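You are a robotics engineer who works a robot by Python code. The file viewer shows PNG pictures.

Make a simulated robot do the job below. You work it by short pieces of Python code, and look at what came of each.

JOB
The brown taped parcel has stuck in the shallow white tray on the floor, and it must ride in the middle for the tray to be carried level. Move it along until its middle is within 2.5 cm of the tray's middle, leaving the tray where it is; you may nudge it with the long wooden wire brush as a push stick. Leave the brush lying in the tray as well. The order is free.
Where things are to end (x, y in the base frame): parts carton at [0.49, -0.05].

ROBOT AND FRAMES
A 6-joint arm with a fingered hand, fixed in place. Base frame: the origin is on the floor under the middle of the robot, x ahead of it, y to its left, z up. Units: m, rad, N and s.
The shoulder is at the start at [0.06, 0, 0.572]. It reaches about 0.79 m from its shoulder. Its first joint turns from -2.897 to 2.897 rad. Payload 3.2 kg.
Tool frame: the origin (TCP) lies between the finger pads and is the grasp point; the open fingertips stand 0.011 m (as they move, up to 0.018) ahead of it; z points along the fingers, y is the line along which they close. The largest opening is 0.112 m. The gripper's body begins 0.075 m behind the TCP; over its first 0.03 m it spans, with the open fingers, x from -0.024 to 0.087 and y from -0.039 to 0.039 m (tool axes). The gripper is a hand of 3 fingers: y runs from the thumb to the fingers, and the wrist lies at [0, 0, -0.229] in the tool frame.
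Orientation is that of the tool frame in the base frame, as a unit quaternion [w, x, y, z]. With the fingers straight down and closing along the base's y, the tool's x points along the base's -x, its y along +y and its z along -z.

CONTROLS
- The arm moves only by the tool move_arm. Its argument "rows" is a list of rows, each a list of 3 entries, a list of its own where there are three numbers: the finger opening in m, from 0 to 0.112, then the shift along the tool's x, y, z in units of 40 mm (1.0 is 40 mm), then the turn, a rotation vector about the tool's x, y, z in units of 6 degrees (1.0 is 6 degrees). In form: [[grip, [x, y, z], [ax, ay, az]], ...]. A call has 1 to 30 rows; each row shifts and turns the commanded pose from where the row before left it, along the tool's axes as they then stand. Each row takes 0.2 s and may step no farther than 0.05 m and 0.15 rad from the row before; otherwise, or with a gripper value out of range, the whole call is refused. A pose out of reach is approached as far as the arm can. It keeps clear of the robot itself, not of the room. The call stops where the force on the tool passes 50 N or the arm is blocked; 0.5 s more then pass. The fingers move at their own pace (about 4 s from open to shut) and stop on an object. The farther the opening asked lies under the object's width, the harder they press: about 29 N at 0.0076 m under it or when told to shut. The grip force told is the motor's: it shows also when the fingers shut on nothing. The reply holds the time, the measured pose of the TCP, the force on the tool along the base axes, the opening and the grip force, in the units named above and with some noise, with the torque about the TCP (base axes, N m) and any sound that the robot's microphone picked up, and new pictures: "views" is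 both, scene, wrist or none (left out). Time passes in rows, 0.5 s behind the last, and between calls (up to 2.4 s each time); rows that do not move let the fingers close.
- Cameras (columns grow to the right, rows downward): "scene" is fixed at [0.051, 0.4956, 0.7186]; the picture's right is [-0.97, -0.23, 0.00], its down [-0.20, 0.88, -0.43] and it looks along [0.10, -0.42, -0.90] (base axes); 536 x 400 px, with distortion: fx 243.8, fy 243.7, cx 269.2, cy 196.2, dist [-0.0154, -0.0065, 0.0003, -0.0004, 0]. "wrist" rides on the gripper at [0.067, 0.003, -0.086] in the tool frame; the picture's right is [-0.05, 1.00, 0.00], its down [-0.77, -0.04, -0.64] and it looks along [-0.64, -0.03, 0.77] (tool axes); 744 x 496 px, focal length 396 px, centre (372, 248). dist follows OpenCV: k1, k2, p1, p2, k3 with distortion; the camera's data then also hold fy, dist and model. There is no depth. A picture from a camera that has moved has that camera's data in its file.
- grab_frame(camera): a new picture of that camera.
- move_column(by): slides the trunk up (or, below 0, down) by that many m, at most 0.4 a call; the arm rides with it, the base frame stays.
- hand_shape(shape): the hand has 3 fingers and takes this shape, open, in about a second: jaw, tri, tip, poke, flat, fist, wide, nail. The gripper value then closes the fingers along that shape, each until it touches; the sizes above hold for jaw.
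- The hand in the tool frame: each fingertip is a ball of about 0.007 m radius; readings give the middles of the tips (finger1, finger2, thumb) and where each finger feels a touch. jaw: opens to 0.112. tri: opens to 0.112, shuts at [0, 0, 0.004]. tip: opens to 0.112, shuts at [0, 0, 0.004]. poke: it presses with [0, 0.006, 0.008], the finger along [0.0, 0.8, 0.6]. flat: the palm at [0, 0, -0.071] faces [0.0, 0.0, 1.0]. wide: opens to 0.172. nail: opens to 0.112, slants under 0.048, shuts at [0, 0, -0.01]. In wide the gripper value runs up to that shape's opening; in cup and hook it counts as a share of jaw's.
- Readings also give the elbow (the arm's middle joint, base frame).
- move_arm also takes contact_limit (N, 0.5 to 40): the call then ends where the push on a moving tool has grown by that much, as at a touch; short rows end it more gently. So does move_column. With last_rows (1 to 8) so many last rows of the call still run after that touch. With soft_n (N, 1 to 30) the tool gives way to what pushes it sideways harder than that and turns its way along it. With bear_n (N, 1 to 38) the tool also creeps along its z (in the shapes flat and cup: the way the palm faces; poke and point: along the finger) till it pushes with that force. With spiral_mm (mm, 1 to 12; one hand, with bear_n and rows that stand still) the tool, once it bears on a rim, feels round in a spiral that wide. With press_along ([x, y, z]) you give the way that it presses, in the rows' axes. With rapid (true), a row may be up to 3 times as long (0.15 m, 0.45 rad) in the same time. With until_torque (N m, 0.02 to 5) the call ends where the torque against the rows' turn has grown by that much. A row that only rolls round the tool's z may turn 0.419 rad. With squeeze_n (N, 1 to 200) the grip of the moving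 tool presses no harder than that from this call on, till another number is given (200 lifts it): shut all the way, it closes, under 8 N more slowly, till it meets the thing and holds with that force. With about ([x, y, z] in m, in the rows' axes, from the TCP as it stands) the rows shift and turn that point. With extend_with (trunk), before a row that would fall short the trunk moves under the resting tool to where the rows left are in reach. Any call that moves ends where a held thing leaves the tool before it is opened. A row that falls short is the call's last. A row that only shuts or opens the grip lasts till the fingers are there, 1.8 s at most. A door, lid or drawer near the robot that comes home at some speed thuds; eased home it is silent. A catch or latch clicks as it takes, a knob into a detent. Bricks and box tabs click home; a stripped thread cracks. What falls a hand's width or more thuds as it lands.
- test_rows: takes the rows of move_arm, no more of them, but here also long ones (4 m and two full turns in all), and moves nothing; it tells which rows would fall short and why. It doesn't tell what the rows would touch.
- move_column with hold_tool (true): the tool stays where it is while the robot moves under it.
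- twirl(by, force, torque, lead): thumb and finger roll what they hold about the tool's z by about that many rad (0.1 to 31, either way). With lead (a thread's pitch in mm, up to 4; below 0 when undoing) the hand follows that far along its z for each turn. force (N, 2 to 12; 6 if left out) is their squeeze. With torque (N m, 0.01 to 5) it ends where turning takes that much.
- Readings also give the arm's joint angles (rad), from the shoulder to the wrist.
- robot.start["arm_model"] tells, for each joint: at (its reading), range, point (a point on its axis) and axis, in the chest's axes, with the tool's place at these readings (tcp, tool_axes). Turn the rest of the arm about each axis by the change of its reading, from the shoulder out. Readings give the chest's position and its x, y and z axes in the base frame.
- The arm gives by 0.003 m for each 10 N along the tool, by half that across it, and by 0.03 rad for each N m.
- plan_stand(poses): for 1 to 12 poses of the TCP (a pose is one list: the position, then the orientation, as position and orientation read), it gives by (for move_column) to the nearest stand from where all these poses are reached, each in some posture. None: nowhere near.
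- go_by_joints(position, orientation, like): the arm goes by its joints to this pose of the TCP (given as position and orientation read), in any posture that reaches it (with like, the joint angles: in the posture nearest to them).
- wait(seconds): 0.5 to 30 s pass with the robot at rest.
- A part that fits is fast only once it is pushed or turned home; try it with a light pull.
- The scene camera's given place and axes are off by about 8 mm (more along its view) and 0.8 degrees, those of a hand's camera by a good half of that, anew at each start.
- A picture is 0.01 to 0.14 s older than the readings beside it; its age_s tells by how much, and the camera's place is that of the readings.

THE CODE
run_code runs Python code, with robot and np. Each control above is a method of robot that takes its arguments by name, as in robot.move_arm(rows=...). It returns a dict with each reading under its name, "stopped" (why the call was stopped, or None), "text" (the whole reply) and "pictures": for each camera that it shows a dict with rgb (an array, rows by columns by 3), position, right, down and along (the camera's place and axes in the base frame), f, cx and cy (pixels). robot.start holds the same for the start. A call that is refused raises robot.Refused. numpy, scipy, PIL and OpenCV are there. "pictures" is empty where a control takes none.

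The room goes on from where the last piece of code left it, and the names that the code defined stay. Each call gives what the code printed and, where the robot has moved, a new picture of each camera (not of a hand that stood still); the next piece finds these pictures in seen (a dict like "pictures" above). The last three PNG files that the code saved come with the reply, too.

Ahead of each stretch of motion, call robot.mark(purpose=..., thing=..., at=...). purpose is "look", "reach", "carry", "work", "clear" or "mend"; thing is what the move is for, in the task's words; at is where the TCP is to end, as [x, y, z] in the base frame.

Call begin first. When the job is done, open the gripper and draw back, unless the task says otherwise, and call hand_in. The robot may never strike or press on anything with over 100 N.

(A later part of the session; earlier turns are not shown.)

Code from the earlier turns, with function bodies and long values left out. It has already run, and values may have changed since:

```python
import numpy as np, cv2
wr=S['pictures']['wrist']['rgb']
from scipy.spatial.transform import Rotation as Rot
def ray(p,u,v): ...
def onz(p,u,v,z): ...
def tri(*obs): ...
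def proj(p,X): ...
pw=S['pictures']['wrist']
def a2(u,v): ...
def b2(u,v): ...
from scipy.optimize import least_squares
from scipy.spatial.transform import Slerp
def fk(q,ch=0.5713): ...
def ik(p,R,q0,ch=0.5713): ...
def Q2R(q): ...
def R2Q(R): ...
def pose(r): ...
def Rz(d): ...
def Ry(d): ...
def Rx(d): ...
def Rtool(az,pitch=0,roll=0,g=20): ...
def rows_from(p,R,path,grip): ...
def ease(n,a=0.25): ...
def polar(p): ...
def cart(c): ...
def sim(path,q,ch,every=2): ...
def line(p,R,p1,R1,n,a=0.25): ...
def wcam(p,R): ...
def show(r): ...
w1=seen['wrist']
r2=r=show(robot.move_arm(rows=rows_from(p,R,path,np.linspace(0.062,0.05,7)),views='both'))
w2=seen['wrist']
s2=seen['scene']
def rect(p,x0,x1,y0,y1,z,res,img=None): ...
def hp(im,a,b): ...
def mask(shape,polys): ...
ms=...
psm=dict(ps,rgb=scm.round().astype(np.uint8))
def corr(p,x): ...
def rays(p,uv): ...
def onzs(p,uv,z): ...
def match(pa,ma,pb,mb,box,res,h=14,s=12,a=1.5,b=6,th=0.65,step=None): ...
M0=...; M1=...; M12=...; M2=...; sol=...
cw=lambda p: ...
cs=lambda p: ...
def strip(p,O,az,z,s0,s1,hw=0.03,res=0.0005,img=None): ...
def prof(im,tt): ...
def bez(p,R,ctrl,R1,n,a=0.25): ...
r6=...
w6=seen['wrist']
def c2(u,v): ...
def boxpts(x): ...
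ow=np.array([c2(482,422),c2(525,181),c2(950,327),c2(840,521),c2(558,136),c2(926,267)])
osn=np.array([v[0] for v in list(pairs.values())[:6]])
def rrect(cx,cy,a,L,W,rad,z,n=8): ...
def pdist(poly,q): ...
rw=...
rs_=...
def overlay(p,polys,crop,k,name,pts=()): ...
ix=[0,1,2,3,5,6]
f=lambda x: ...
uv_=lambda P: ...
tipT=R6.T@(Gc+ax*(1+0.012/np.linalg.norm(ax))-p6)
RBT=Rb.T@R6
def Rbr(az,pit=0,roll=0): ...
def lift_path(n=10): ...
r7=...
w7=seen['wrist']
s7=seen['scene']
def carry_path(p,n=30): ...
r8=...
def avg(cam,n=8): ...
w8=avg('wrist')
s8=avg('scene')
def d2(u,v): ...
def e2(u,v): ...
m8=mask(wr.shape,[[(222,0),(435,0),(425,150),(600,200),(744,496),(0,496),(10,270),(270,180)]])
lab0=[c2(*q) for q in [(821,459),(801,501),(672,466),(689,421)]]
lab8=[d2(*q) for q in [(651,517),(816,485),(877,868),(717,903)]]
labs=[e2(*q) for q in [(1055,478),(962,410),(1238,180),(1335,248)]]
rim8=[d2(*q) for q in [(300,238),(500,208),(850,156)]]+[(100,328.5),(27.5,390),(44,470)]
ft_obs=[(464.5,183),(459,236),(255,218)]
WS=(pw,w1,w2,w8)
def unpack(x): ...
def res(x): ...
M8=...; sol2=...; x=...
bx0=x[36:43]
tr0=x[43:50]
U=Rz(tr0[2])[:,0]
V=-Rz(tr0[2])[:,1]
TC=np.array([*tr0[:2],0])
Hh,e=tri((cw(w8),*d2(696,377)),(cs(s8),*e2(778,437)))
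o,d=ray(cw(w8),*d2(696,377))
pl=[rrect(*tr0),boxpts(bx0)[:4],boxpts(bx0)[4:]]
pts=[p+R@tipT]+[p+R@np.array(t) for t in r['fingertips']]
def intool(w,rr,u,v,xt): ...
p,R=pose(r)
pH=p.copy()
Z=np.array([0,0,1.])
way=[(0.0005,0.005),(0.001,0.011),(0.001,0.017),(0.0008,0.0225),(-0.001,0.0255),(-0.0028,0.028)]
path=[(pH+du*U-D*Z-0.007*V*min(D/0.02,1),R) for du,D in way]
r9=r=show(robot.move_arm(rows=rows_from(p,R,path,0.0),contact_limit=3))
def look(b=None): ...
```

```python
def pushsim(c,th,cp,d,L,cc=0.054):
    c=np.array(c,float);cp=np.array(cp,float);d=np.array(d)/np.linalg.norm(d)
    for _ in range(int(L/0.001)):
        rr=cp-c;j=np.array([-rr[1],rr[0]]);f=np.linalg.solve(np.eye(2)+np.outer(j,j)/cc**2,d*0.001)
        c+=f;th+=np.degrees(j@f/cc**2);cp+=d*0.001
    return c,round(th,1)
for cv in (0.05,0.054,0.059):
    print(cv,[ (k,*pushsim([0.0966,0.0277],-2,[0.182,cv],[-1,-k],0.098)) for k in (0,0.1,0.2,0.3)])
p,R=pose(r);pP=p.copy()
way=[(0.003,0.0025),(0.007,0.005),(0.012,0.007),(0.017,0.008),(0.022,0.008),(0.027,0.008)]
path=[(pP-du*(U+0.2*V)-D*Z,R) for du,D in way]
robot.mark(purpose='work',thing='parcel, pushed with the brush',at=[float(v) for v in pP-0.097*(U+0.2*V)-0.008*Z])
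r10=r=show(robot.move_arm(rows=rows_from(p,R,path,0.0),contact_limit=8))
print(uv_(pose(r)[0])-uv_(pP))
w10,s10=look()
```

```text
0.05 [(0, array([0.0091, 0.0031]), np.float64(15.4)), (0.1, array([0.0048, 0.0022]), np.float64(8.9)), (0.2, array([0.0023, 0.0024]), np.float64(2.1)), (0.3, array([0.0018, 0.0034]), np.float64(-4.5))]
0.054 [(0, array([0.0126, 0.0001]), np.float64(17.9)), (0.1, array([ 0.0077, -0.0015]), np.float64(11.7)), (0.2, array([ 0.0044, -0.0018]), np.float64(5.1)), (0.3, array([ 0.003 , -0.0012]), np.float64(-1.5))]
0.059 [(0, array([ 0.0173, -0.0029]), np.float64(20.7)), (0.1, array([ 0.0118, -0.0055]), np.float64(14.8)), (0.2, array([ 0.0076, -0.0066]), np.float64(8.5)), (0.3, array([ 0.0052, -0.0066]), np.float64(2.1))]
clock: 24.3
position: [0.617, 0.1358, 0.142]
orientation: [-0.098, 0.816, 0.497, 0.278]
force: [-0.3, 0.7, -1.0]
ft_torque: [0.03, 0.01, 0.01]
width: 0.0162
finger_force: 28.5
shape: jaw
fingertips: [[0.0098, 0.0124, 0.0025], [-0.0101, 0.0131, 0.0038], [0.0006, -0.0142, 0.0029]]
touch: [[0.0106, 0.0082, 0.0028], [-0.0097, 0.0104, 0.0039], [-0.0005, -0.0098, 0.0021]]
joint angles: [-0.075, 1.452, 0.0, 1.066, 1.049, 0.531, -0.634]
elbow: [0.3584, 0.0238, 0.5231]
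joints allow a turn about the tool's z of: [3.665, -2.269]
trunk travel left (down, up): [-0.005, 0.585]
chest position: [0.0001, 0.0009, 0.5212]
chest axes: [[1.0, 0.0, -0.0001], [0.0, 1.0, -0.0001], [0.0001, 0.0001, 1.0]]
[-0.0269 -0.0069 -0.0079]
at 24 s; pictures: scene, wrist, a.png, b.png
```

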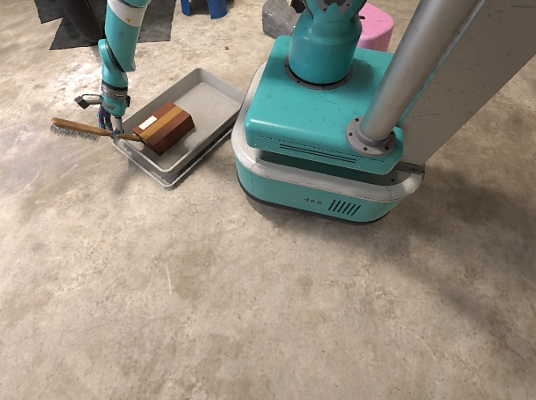

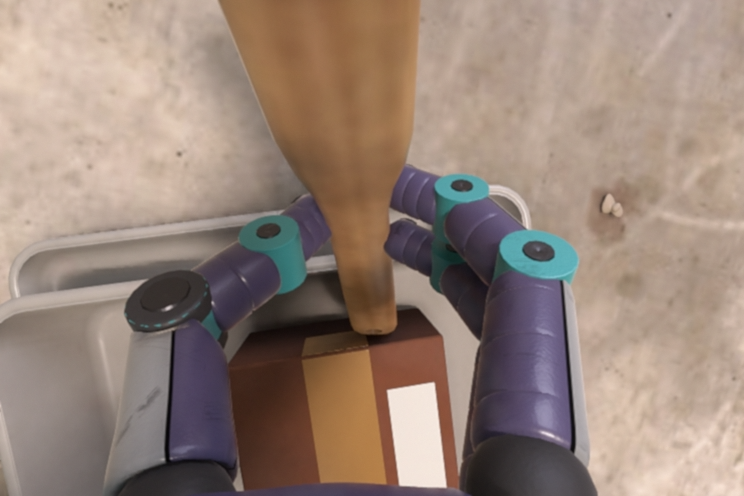

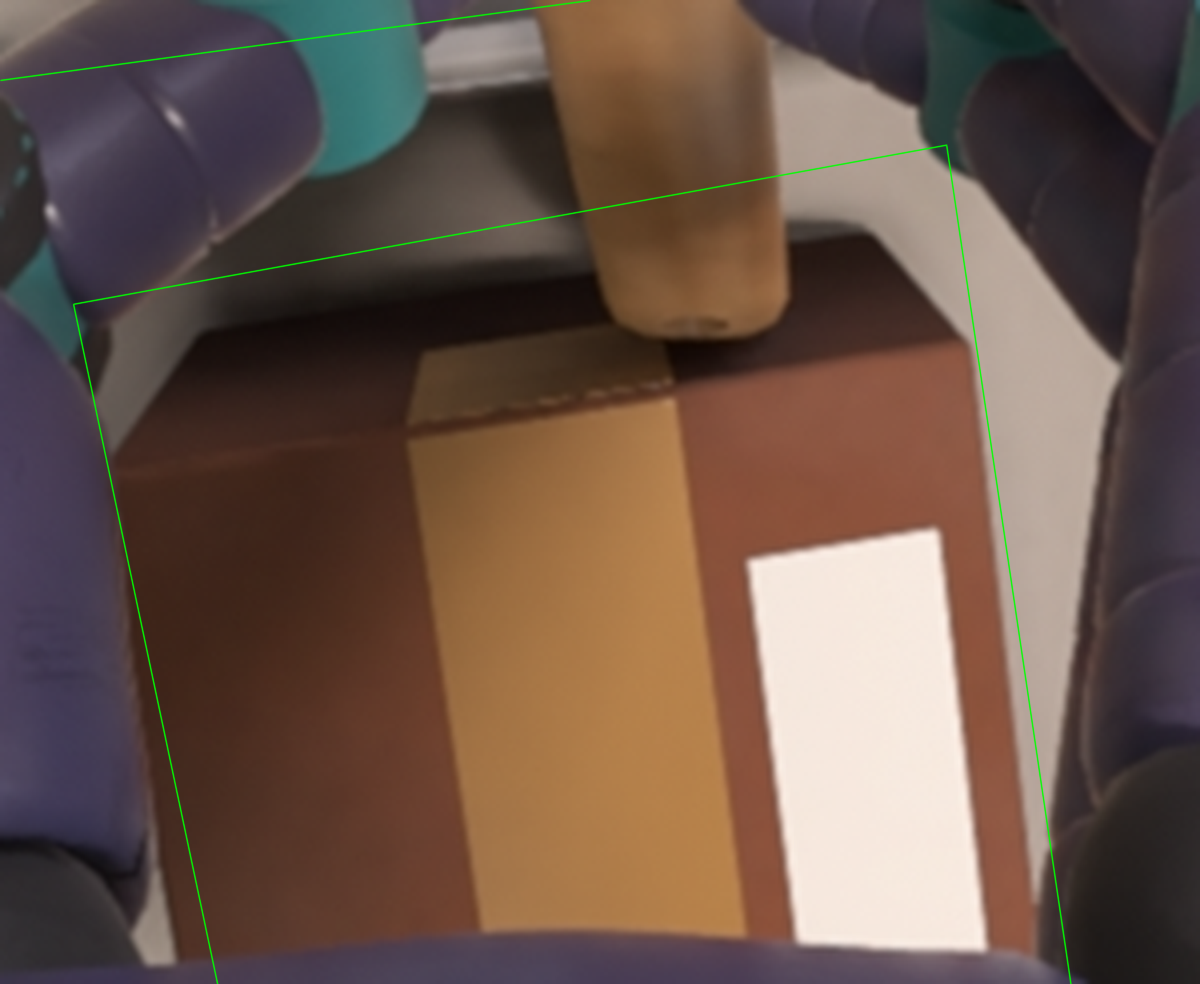

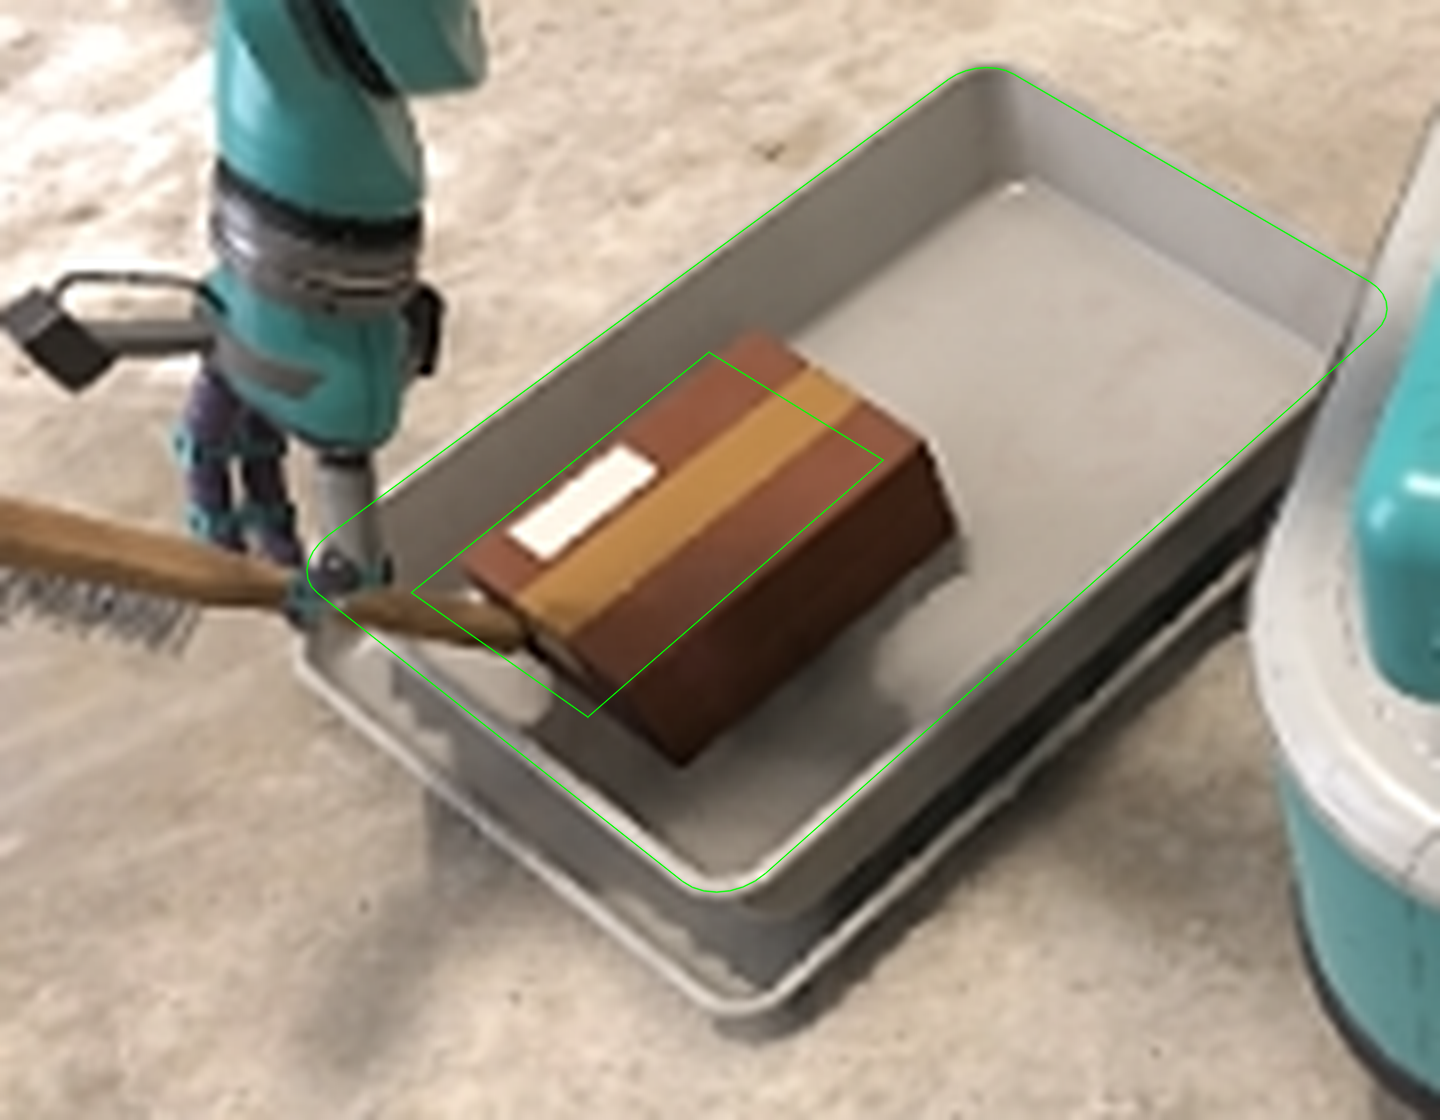

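```python
def f2(u,v): return ((u+.5)/8-.5+75,(v+.5)/8-.5+60)
labB=np.array([Rz(bx0[2]).T@(onz(cw(w8),*c,bx0[6]+0.0005)-[bx0[0],bx0[1],0]) for c in lab8])
def fitbox(w,s,wc,wl,scs):
    def f(y):
        b=np.r_[y,bx0[3:]];Bp=boxpts(b);L=labB@Rz(y[2]).T+[y[0],y[1],0]
        return np.concatenate([(proj(cw(w),Bp[k])[0]-q)/2 for k,q in wc.items()]+[(proj(cw(w),L[k])[0]-q)/2 for k,q in wl.items()]+[(proj(cs(s),Bp[k])[0]-q)/.5 for k,q in scs.items()])
    so=least_squares(f,bx0[:3]);b=np.r_[so.x,bx0[3:]]
    print('parcel',so.x,'uv',uv_(np.r_[so.x[:2],0]),'turn',tr0[2]-so.x[2],so.fun.round(1));return b
b1=fitbox(w10,s10,{3:d2(969,342),6:d2(204,330),7:d2(875,231)},{0:d2(747,560),1:d2(938,528)},{0:f2(757,328),1:f2(926,441),2:f2(622,688),3:f2(459,562),5:f2(960,531),6:f2(682,769)})
p,R=pose(r)
def hole(w,rr,u,v):
    o,d=ray(cw(w),u,v);p,R=pose(rr);e=o-p;t=-e@d+np.sqrt((e@d)**2-e@e+0.0995**2);return o+t*d
Hh=hole(w10,r10,*d2(695,325));print(uv_(Hh),R.T@(Hh-p))
c=uv_(np.r_[b1[:2],0])[:2]
for cv in (0,0.004):
    print([(k,*pushsim(c,tr0[2]-b1[2],[c[0]+0.084,uv_(Hh)[1]+cv],[-1,-k],c[0]*np.hypot(1,k))) for k in (0.2,0.3,0.4,0.5)])
```

```text
parcel [ 0.5424  0.0044 65.7512] uv [0.0737 0.0245 0.    ] turn 0.2646693385729151 [ 0.1 -0.6  0.2 -0.9 -0.2 -0.6 -0.2 -0.9 -0.1 -0.6  1.  -0.5  0.6 -0.6
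  1.2 -1.1 -0.1 -1.8  0.8  0.1  0.2 -0.4]
[0.1633 0.0447 0.0635] [-0.094   0.0019  0.0326]
[(0.2, array([0.0009, 0.007 ]), np.float64(2.2)), (0.3, array([0.0001, 0.0068]), np.float64(-2.5)), (0.4, array([-0.0016,  0.0064]), np.float64(-7.3)), (0.5, array([-0.002 ,  0.0063]), np.float64(-12.1))]
[(0.2, array([0.0021, 0.0039]), np.float64(4.3)), (0.3, array([0.0007, 0.0035]), np.float64(-0.3)), (0.4, array([-0.0015,  0.0029]), np.float64(-5.0)), (0.5, array([-0.0025,  0.0027]), np.float64(-9.7))]
at 24 s; pictures: none, as the robot has not moved
```

```python
p,R=pose(r);pP=p.copy()
n=16
path=[(pP-0.073*(i+1)/n*(U+0.33*V)-0.002*min(1,(i+1)/4)*Z,R) for i in range(n)]
robot.mark(purpose='work',thing='parcel, pushed with the brush',at=[float(v) for v in path[-1][0]])
r11=r=show(robot.move_arm(rows=rows_from(p,R,path,0.0),contact_limit=8))
print(uv_(pose(r)[0])-uv_(pP))
w11,s11=look(np.r_[tr0[:3],bx0[3:]])
```

```text
clock: 28.0
position: [0.5664, 0.0785, 0.1421]
orientation: [-0.1, 0.817, 0.497, 0.276]
force: [0.1, 0.7, -2.1]
ft_torque: [0.03, -0.01, 0.01]
width: 0.0162
finger_force: 29.2
shape: jaw
fingertips: [[0.0098, 0.0124, 0.0025], [-0.0101, 0.0131, 0.0038], [0.0006, -0.0142, 0.0029]]
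touch: [[0.0098, 0.0093, 0.002], [-0.0099, 0.0105, 0.0048], [-0.0003, -0.01, 0.0034]]
joint angles: [0.049, 1.333, 0.0, 1.417, 1.407, 0.545, -1.161]
elbow: [0.3544, -0.0162, 0.558]
joints allow a turn about the tool's z of: [4.189, -1.745]
trunk travel left (down, up): [-0.005, 0.585]
chest position: [0.0001, 0.0009, 0.5212]
chest axes: [[1.0, 0.0, -0.0001], [0.0, 1.0, -0.0001], [0.0001, 0.0001, 1.0]]
[-0.0729 -0.0229  0.0001]
at 28 s; pictures: scene, wrist, a.png, b.png
```

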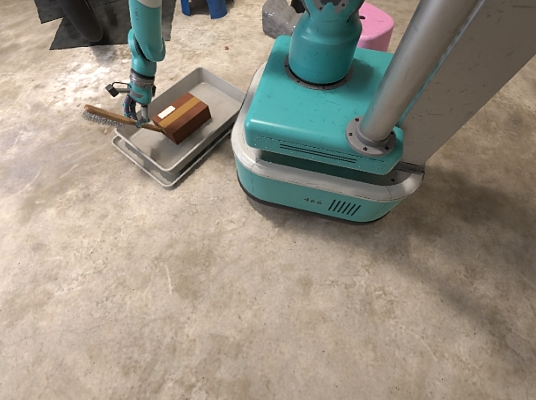

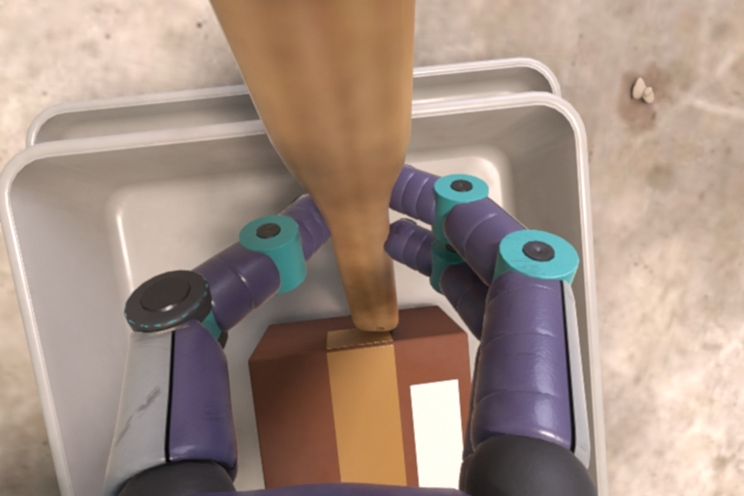

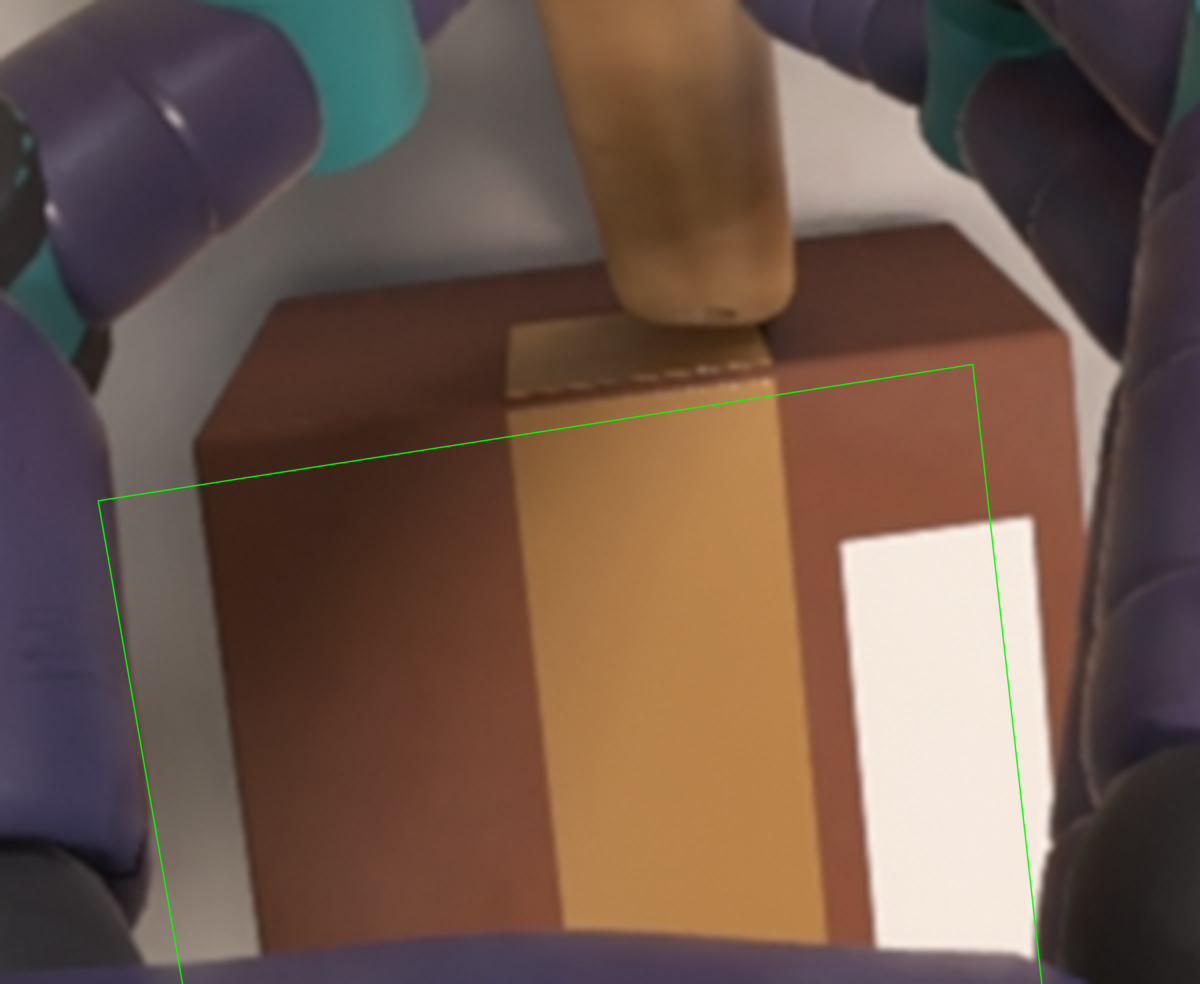

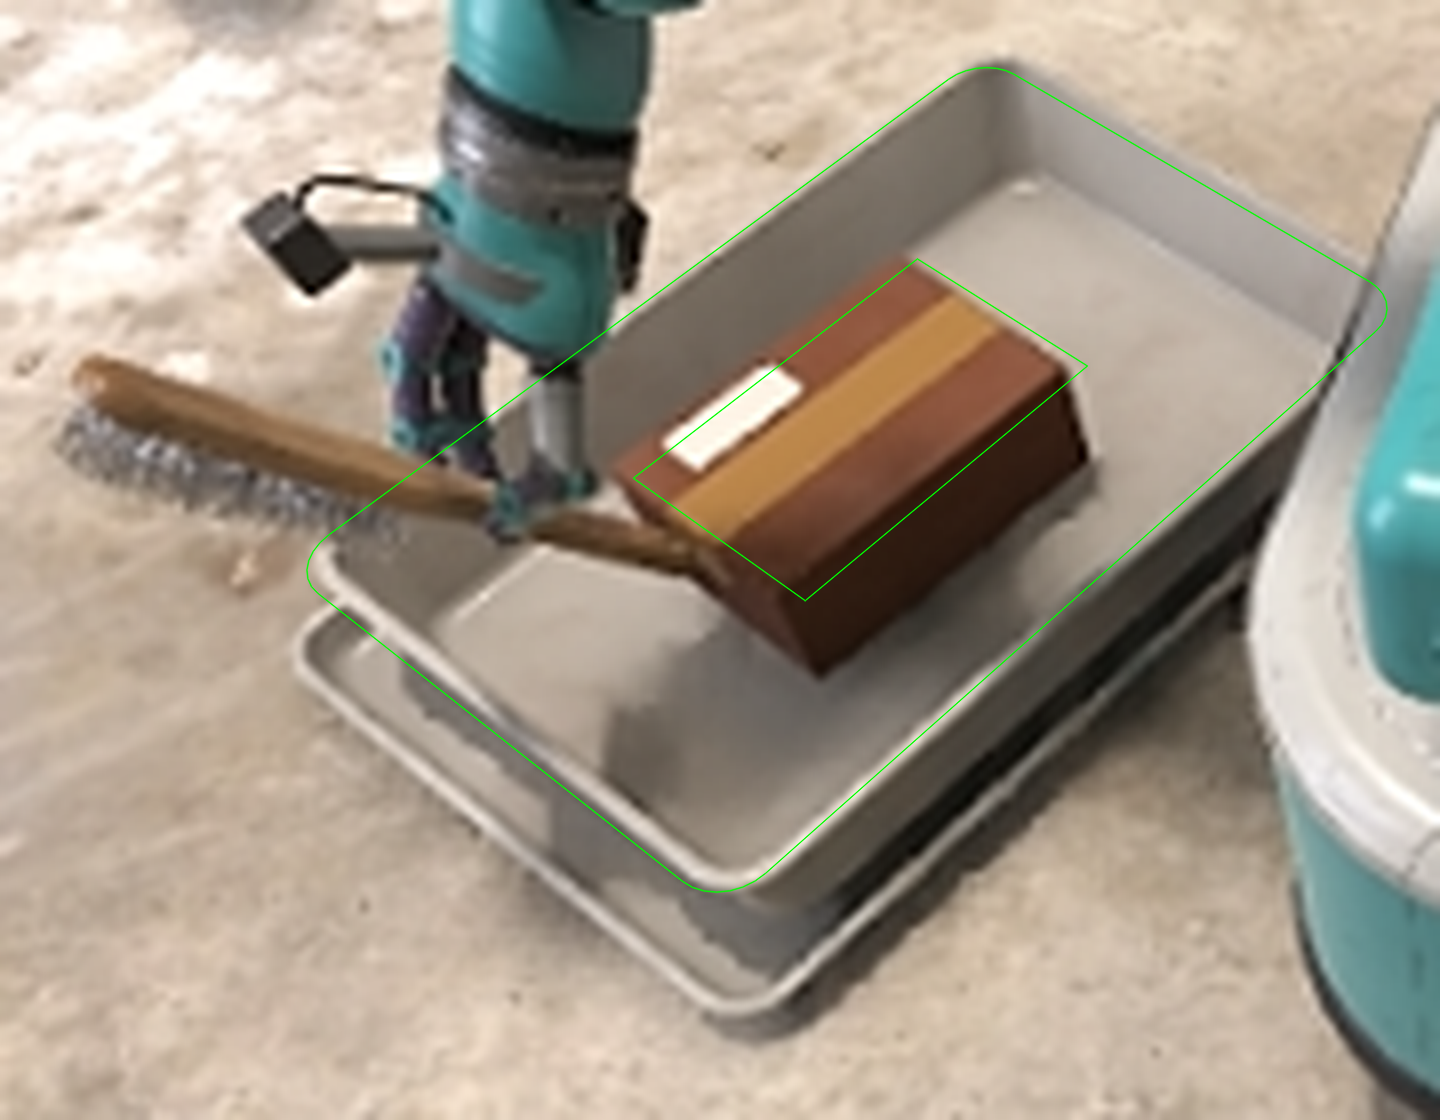

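```python
def g2(u,v): return f2(u,v)
b2_=fitbox(w11,s11,{3:d2(1069,332),2:d2(195,443),6:d2(277,299),7:d2(951,223)},{0:d2(840,542),1:d2(1031,517)},{0:f2(900,254),1:f2(1064,367),3:f2(613,467),5:f2(1093,459),6:f2(820,679)})
rw11=[(100,143.5),(200,132),(250,127),(450,103),(520,97),(579,140),(591,280),(7,220),(35,360),(62,480)]
rs11=[f2(*q) for q in [(400,640),(500,718),(600,795),(728,884),(850,789),(1000,657),(1200,484),(800,194),(900,118),(1100,113),(1300,232),(995,62)]]
def fittray(w,s,a,b):
    f=lambda y:np.r_[[pdist(proj(cw(w),rrect(*y,*tr0[3:])),np.array(q))/2 for q in a],[pdist(proj(cs(s),rrect(*y,*tr0[3:])),np.array(q))/.6 for q in b]]
    so=least_squares(f,tr0[:3]);print('tray',so.x,uv_(np.r_[so.x[:2],0]),so.fun.round(1));return np.r_[so.x,tr0[3:]]
tr1=fittray(w11,s11,rw11,rs11)
print('off tray middle',np.linalg.norm(b2_[:2]-tr1[:2]),'off given',np.linalg.norm(b2_[:2]-[.49,-.05]))
p,R=pose(r)
Hh=hole(w11,r11,*d2(703,314));print(uv_(Hh),R.T@(Hh-p))
for w,rr,q in [(w6,r6,(370.5,338.3)),(w7,r7,(371.3,348.3)),(w8,r8,d2(696,377)),(w11,r11,d2(703,314))]:
    pp,RR=pose(rr);h=RR.T@(hole(w,rr,*q)-pp);print(h,np.degrees(np.arctan2(h[2]-0.0033,-h[0])),hole(w,rr,*q)[2])
overlay(cw(w11),[rrect(*tr1),boxpts(b2_)[:4]],(0,0,744,496),2,'a.png')
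```

```text
parcel [ 0.5009 -0.0537 64.3588] uv [0.0038 0.0102 0.    ] turn 1.6570643877016664 [-0.1 -0.   0.3 -0.2  0.3  0.2 -0.1 -0.3 -0.4  0.2 -0.1  0.1  0.4 -0.1
  0.5 -0.6 -0.8 -0.  -0.2  0.1  0.   0.4]
tray [ 0.4858 -0.0587 65.9721] [-0.0069 -0.0015  0.    ] [ 0.6  0.3  0.5 -0.5  0.3  0.1 -1.1  0.4 -1.3 -1.4 -0.5 -0.4 -0.2 -0.6
  1.9  1.7  1.   0.5  0.1  0.4  0.9  0.1]
off tray middle 0.015859878683584183 off given 0.011472228221827632
[0.0937 0.0216 0.0611] [-0.0925  0.0015  0.0366]
[-0.0944 -0.001   0.0314] 16.578452574299448 0.042191500106406446
[-0.096  -0.0004  0.0263] 13.47317486651904 0.12813043169487703
[-0.0953  0.0008  0.0287] 14.917329473625534 0.10019103041523195
[-0.0925  0.0015  0.0366] 19.768829661299563 0.06111525395869136
at 28 s; pictures: a.png
```

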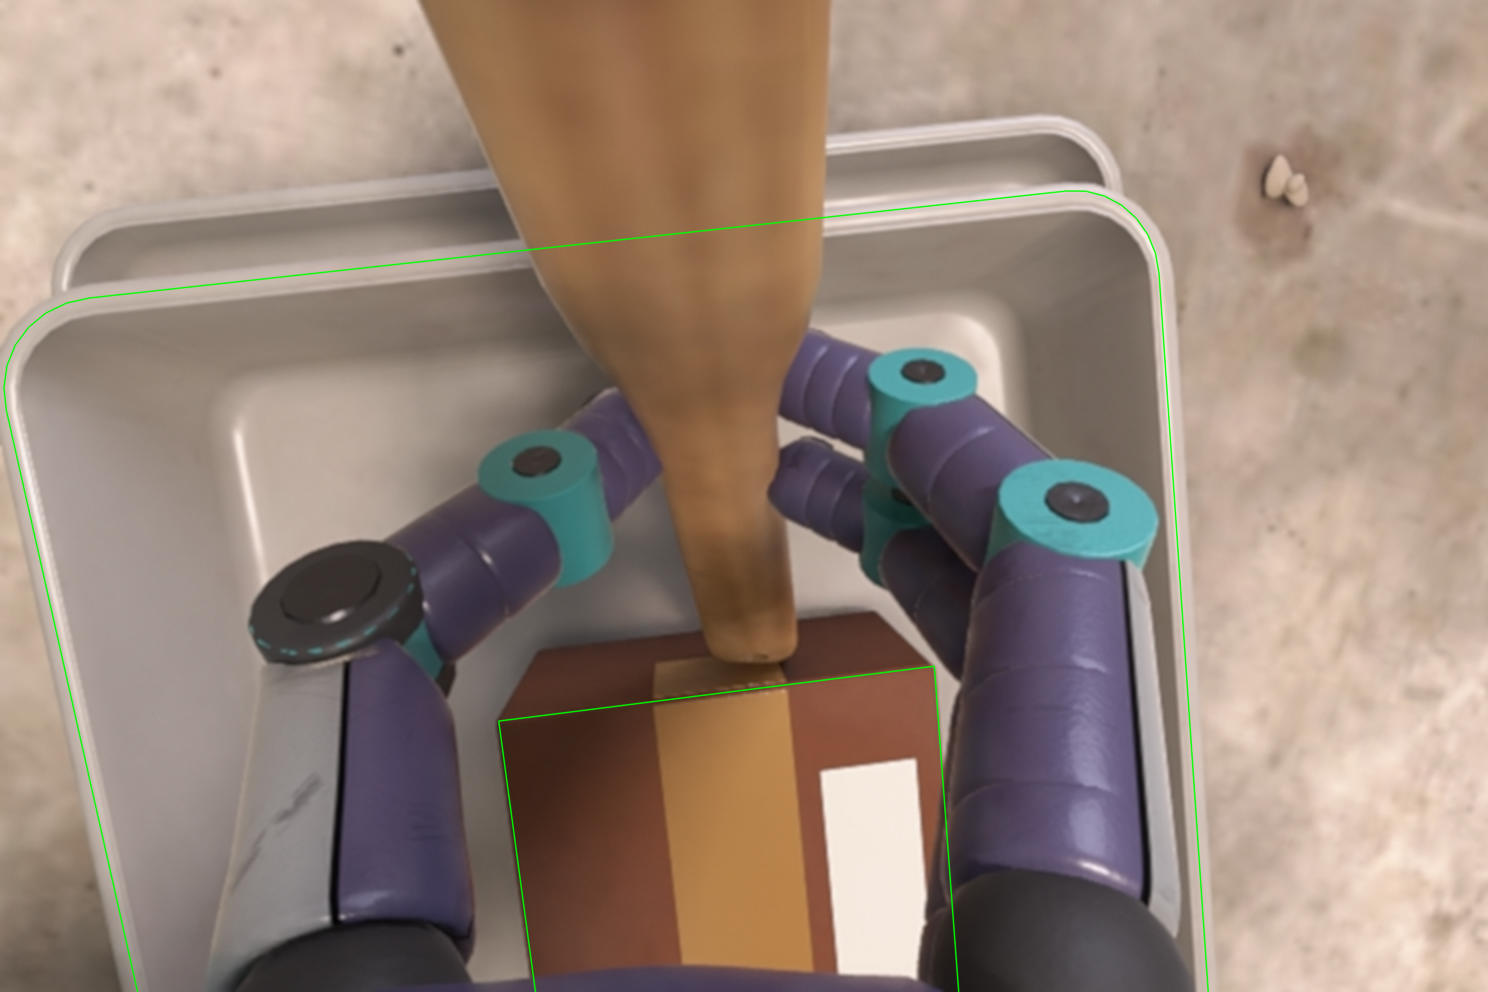

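```python
def W_(u,v,z): return TC+u*U+v*V+z*Z
p,R=pose(r)
def brushframe(h):
    # brush axes in the tool frame, from the hole's place h
    gc=np.array([0,0.0003,0.0033]);a=h-gc;a/=np.linalg.norm(a)
    n=RBT.T[:,1];n=n-a*(a@n);n/=np.linalg.norm(n);up=np.cross(a,n)
    return gc,np.stack([a,n,up],1)@Ry(4.9)
gc,BT=brushframe(np.array([-0.0938,0.001,0.033]))
BP=np.array([[s_,t_,z_] for s_ in np.linspace(-0.16,-0.035,6) for t_ in(-.015,.015) for z_ in(-0.0315,0.008)]+[[s_,t_,z_] for s_ in np.linspace(0,0.112,6) for t_ in(-.011,.011) for z_ in(-0.008,0.008)])
def parcel_clear(P):
    q=(P-[b2_[0],b2_[1],(b2_[5]+b2_[6])/2])@Rz(b2_[2]);d=abs(q)-[b2_[3]/2,b2_[4]/2,(b2_[6]-b2_[5])/2]
    return (np.linalg.norm(np.maximum(d,0),axis=1)+np.minimum(d.max(1),0)).min()
tipT=gc+BT@[0.112,0,0]
azl=tr1[2]+180-2
Rl=Rz(azl)@BT.T
pl_=W_(-0.03,-0.0915,0.092)
t0=p+R@tipT;t1=pl_+Rl@tipT
sl=Slerp([0,1],Rot.from_matrix([R,Rl]));path=[]
for s in ease(18,0.25):
    P=np.array([t0,t0+0.02*U+0.06*Z,t1+0.06*Z+0.02*U,t1])
    while len(P)>1: P=P[:-1]*(1-s)+P[1:]*s
    Rn=sl(min(1,s*s*(3-2*s))).as_matrix();path.append((P[0]-Rn@tipT,Rn))
for pp,RR in path:
    P=pp+(gc+BP@BT.T)@RR.T;print(uv_(pp),round(parcel_clear(P),3),round(P[:,2].min(),3))
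q=sim(path,r['joint angles'],0.521,2)
print(ik(pl_-0.049*Z,Rl,q,0.521))
rows=rows_from(p,R,path,0.0);print(max(np.linalg.norm(x[1]) for x in rows)*.04,max(np.linalg.norm(x[2]) for x in rows)*np.radians(6))
print(robot.test_rows(rows=rows+rows_from(*path[-1],[(pl_-0.049*Z,Rl)],0.0))['text'])
```

```text
[0.1517 0.0163 0.1436] -0.005 0.043
[0.1527 0.016  0.1478] -0.004 0.047
[0.1531 0.0148 0.1542] -0.003 0.054
[0.1513 0.0116 0.1618] 0.003 0.064
[0.1454 0.0056 0.169 ] 0.007 0.074
[ 0.1355 -0.0025  0.1735] 0.017 0.084
[ 0.1222 -0.0123  0.175 ] 0.025 0.093
[ 0.1058 -0.0233  0.1733] 0.032 0.1
[ 0.0869 -0.035   0.1687] 0.037 0.105
[ 0.0663 -0.047   0.1615] 0.042 0.109
[ 0.0448 -0.0587  0.152 ] 0.044 0.11
[ 0.0235 -0.0695  0.1409] 0.045 0.109
[ 0.0038 -0.0789  0.1285] 0.036 0.097
[-0.0124 -0.0859  0.1158] 0.03 0.083
[-0.0223 -0.0896  0.1054] 0.03 0.071
[-0.0274 -0.0911  0.0979] 0.031 0.063
[-0.0295 -0.0915  0.0935] 0.031 0.059
[-0.03   -0.0915  0.092 ] 0.031 0.057
0 [0.5666 0.0789 0.1436] [ 0.0496  1.3221  0.      1.4249  1.3998  0.5464 -1.1544] 0.0
2 [0.5658 0.0809 0.1542] [ 0.0396  1.2844  0.      1.4519  1.3684  0.5294 -1.105 ] 0.0
4 [0.5543 0.0776 0.169 ] [ 0.0138  1.2051  0.      1.5139  1.2016  0.4519 -0.8878] 0.0
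6 [0.5284 0.0636 0.175 ] [-0.023   1.1341  0.      1.5753  0.7371  0.3675 -0.3774] 0.0
8 [0.4933 0.0406 0.1687] [-0.0604  1.1122  0.      1.6147  0.0909  0.3923  0.2513] 0.0
10 [0.4546 0.0117 0.152 ] [-0.0872  1.1474  0.      1.6339 -0.3671  0.4975  0.6456] 0.0
12 [ 0.4195 -0.0175  0.1285] [-0.0959  1.2266  0.      1.6304 -0.632   0.5942  0.849 ] 0.0
14 [ 0.399  -0.037   0.1054] [-0.0887  1.3098  0.      1.6039 -0.7584  0.6363  0.942 ] 0.0
16 [ 0.3944 -0.0428  0.0935] [-0.0811  1.3492  0.      1.5823 -0.7883  0.6352  0.9659] 0.0
17 [ 0.3942 -0.0432  0.092 ] [-0.08    1.3538  0.      1.5793 -0.7904  0.6338  0.9678] 0.0
(array([-0.08  ,  1.5175,  0.    ,  1.4198, -0.7933,  0.6299,  0.9735]), np.float64(4.939455148466843e-14))
0.026328976494691864 0.10919925499821075
every row is in reach
fingertips at the last pose, as now bent (base frame): [[0.409, -0.042, 0.033], [0.4, -0.059, 0.04], [0.38, -0.038, 0.038]]
at 28 s; pictures: scene, wrist
```

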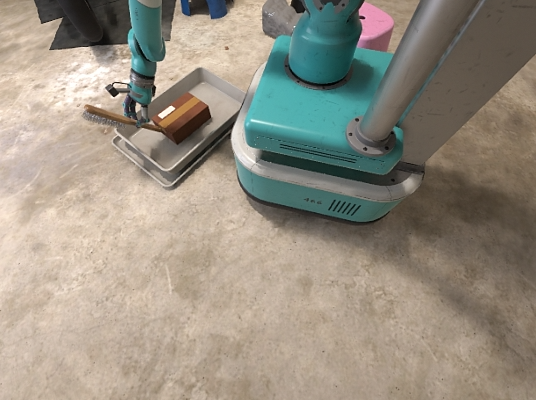

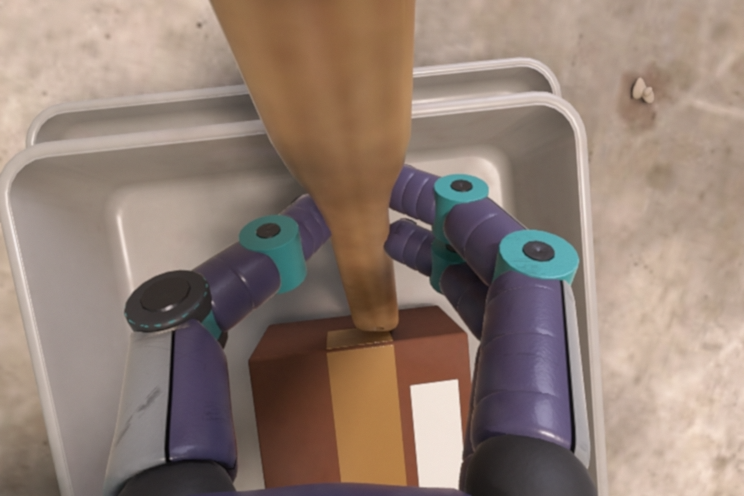

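```python
path=[]
for s in ease(20,0.25):
    P=np.array([t0,t0+0.045*U+0.025*Z,t0+0.0*U+0.10*Z-0.02*V,t1+0.05*Z+0.02*U,t1])
    while len(P)>1: P=P[:-1]*(1-s)+P[1:]*s
    k=s**1.3
    Rn=sl(min(1,k*k*(3-2*k))).as_matrix();path.append((P[0]-Rn@tipT,Rn))
cl=[round(parcel_clear(pp+(gc+BP@BT.T)@RR.T),3) for pp,RR in path];print(cl)
rows=rows_from(p,R,path,0.0)
t=robot.test_rows(rows=rows);print(t['text'])
if 'every row is in reach' in t['text'] and min(cl[3:])>0.006:
    robot.mark(purpose='carry',thing='wire brush',at=[float(v) for v in pl_-0.049*Z])
    r12=r=show(robot.move_arm(rows=rows))
    print(uv_(pose(r)[0]))
    w12=avg('wrist',4);s12=avg('scene',6);p,R=pose(r)
    overlay(cw(w12),[rrect(*tr1),boxpts(b2_)[:4]],(0,0,744,496),2,'a.png')
    overlay(cs(s12),[rrect(*tr1),boxpts(b2_)[:4]],(75,60,255,200),8,'b.png',p+(gc+np.array([[-.158,0,0],[.112,0,0],[-.15,-.012,-.0315],[-.04,-.012,-.0315]])@BT.T)@R.T)
```

```text
[np.float64(-0.004), np.float64(-0.001), np.float64(0.003), np.float64(0.007), np.float64(0.012), np.float64(0.017), np.float64(0.019), np.float64(0.026), np.float64(0.035), np.float64(0.041), np.float64(0.046), np.float64(0.049), np.float64(0.049), np.float64(0.047), np.float64(0.037), np.float64(0.03), np.float64(0.029), np.float64(0.031), np.float64(0.031), np.float64(0.031)]
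every row is in reach
fingertips at the last pose, as now bent (base frame): [[0.409, -0.042, 0.082], [0.4, -0.059, 0.089], [0.381, -0.038, 0.087]]
clock: 32.4
position: [0.3949, -0.0424, 0.0889]
orientation: [0.086, 0.832, 0.519, -0.178]
force: [0.3, -0.4, -0.6]
ft_torque: [-0.02, 0.05, 0.01]
width: 0.0162
finger_force: 29.0
shape: jaw
fingertips: [[0.0099, 0.0125, 0.0041], [-0.0094, 0.0123, 0.0031], [0.0006, -0.0142, 0.0029]]
touch: [[0.01, 0.0086, 0.0028], [-0.0096, 0.0102, 0.0037], [0.0008, -0.0094, 0.0029]]
joint angles: [-0.084, 1.365, 0.0, 1.573, -0.805, 0.63, 0.986]
elbow: [0.3546, 0.0263, 0.5459]
joints allow a turn about the tool's z of: [1.92, -4.014]
trunk travel left (down, up): [-0.005, 0.585]
chest position: [0.0001, 0.0009, 0.5212]
chest axes: [[1.0, 0.0, -0.0001], [0.0, 1.0, -0.0001], [0.0001, 0.0001, 1.0]]
[-0.0289 -0.0912  0.0889]
at 32 s; pictures: scene, wrist, a.png, b.png
```

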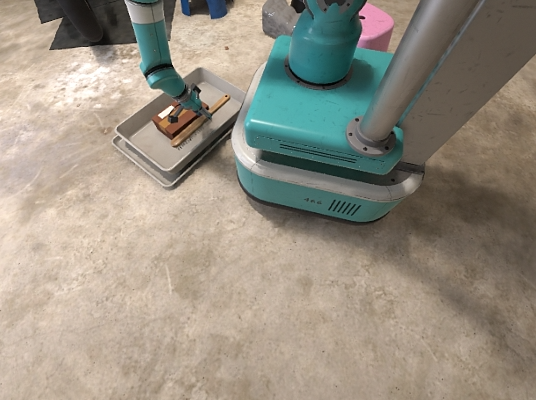

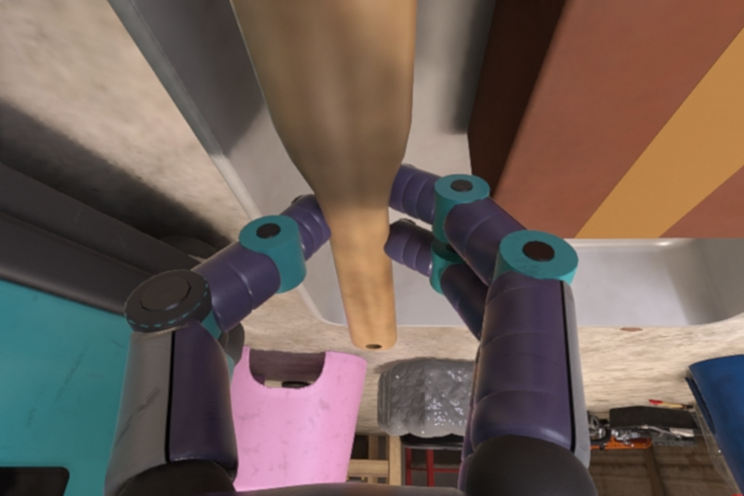

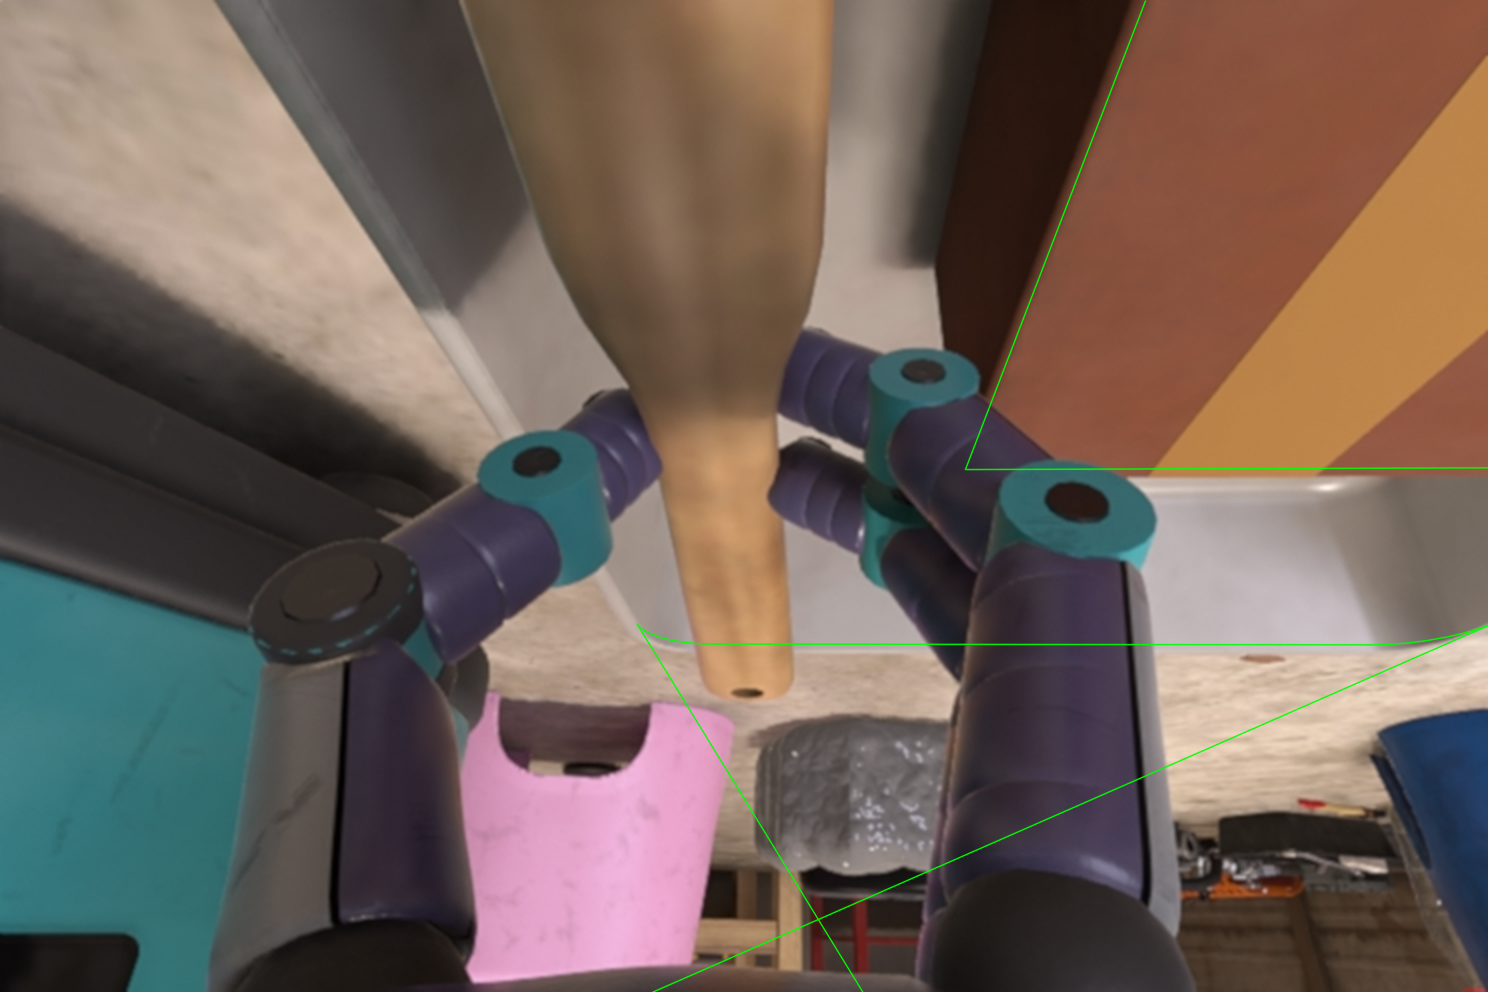

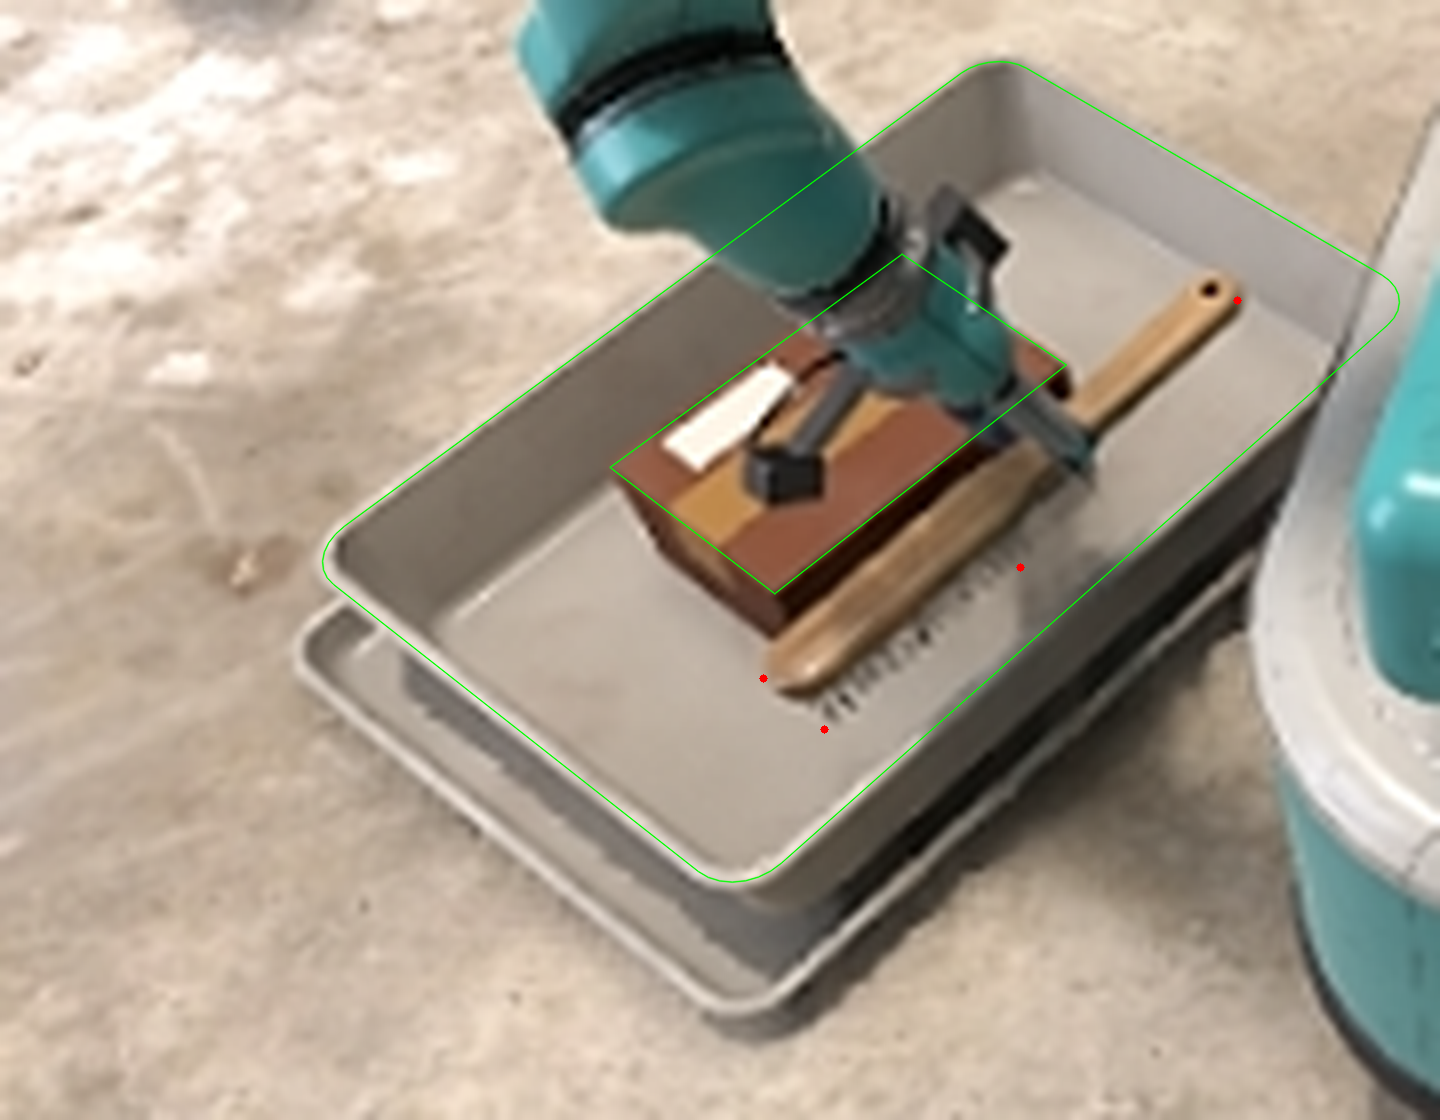

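```python
rim=[uv_(onz(cw(w12),*c2(*q),0.063)) for q in [(258,0),(445,308),(520,432)]]
edge=[uv_(onz(cw(w12),*c2(*q),0.0665)) for q in [(1131,0),(985,388)]]
print(rim,edge)
vr=np.interp(-0.02,[x[0] for x in rim[::-1]],[x[1] for x in rim[::-1]]);ve=np.interp(-0.012,[x[0] for x in edge[::-1]],[x[1] for x in edge[::-1]])
vt=(vr+ve)/2-0.0015;print(vr,ve,vt,R[:,2]@V)
assert abs(vt+0.092)<0.004
p,R=pose(r);pe=W_(-0.029,vt,0.044)
path=[(p+(pe-p)*s,Rl) for s in np.linspace(0.1,1,10)]
robot.mark(purpose='carry',thing='wire brush',at=[float(v) for v in pe])
r13=r=show(robot.move_arm(rows=rows_from(p,R,path,0.0),contact_limit=3))
print(r['stopped'],uv_(pose(r)[0]))
s13=avg('scene',6)
overlay(cs(s13),[rrect(*tr1),boxpts(b2_)[:4]],(75,60,255,200),8,'b.png')
```

```text
[array([ 0.0204, -0.1382,  0.063 ]), array([-0.0299, -0.1384,  0.063 ]), array([-0.0681, -0.1385,  0.063 ])] [array([ 0.0161, -0.0443,  0.0665]), array([-0.0518, -0.0468,  0.0665])]
-0.13834656581878427 -0.0453656253822689 -0.09335609560052659 -0.05574773743966696
clock: 34.8
position: [0.3915, -0.0424, 0.0436]
orientation: [0.082, 0.834, 0.516, -0.178]
force: [-0.4, 0.0, -0.6]
ft_torque: [-0.02, 0.01, 0.02]
width: 0.0162
finger_force: 29.3
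shape: jaw
fingertips: [[0.0099, 0.0125, 0.0041], [-0.0094, 0.0123, 0.0031], [0.0006, -0.0142, 0.0029]]
touch: [[0.0108, 0.0085, 0.0039], [-0.0102, 0.0101, 0.0036], [-0.0004, -0.0102, 0.0033]]
joint angles: [-0.08, 1.513, 0.0, 1.435, -0.794, 0.62, 0.988]
elbow: [0.3552, 0.023, 0.5056]
joints allow a turn about the tool's z of: [1.92, -4.014]
trunk travel left (down, up): [-0.005, 0.585]
chest position: [0.0001, 0.0009, 0.5212]
chest axes: [[1.0, 0.0, -0.0001], [0.0, 1.0, -0.0001], [0.0001, 0.0001, 1.0]]
None [-0.0303 -0.0943  0.0436]
at 35 s; pictures: scene, wrist, b.png
```

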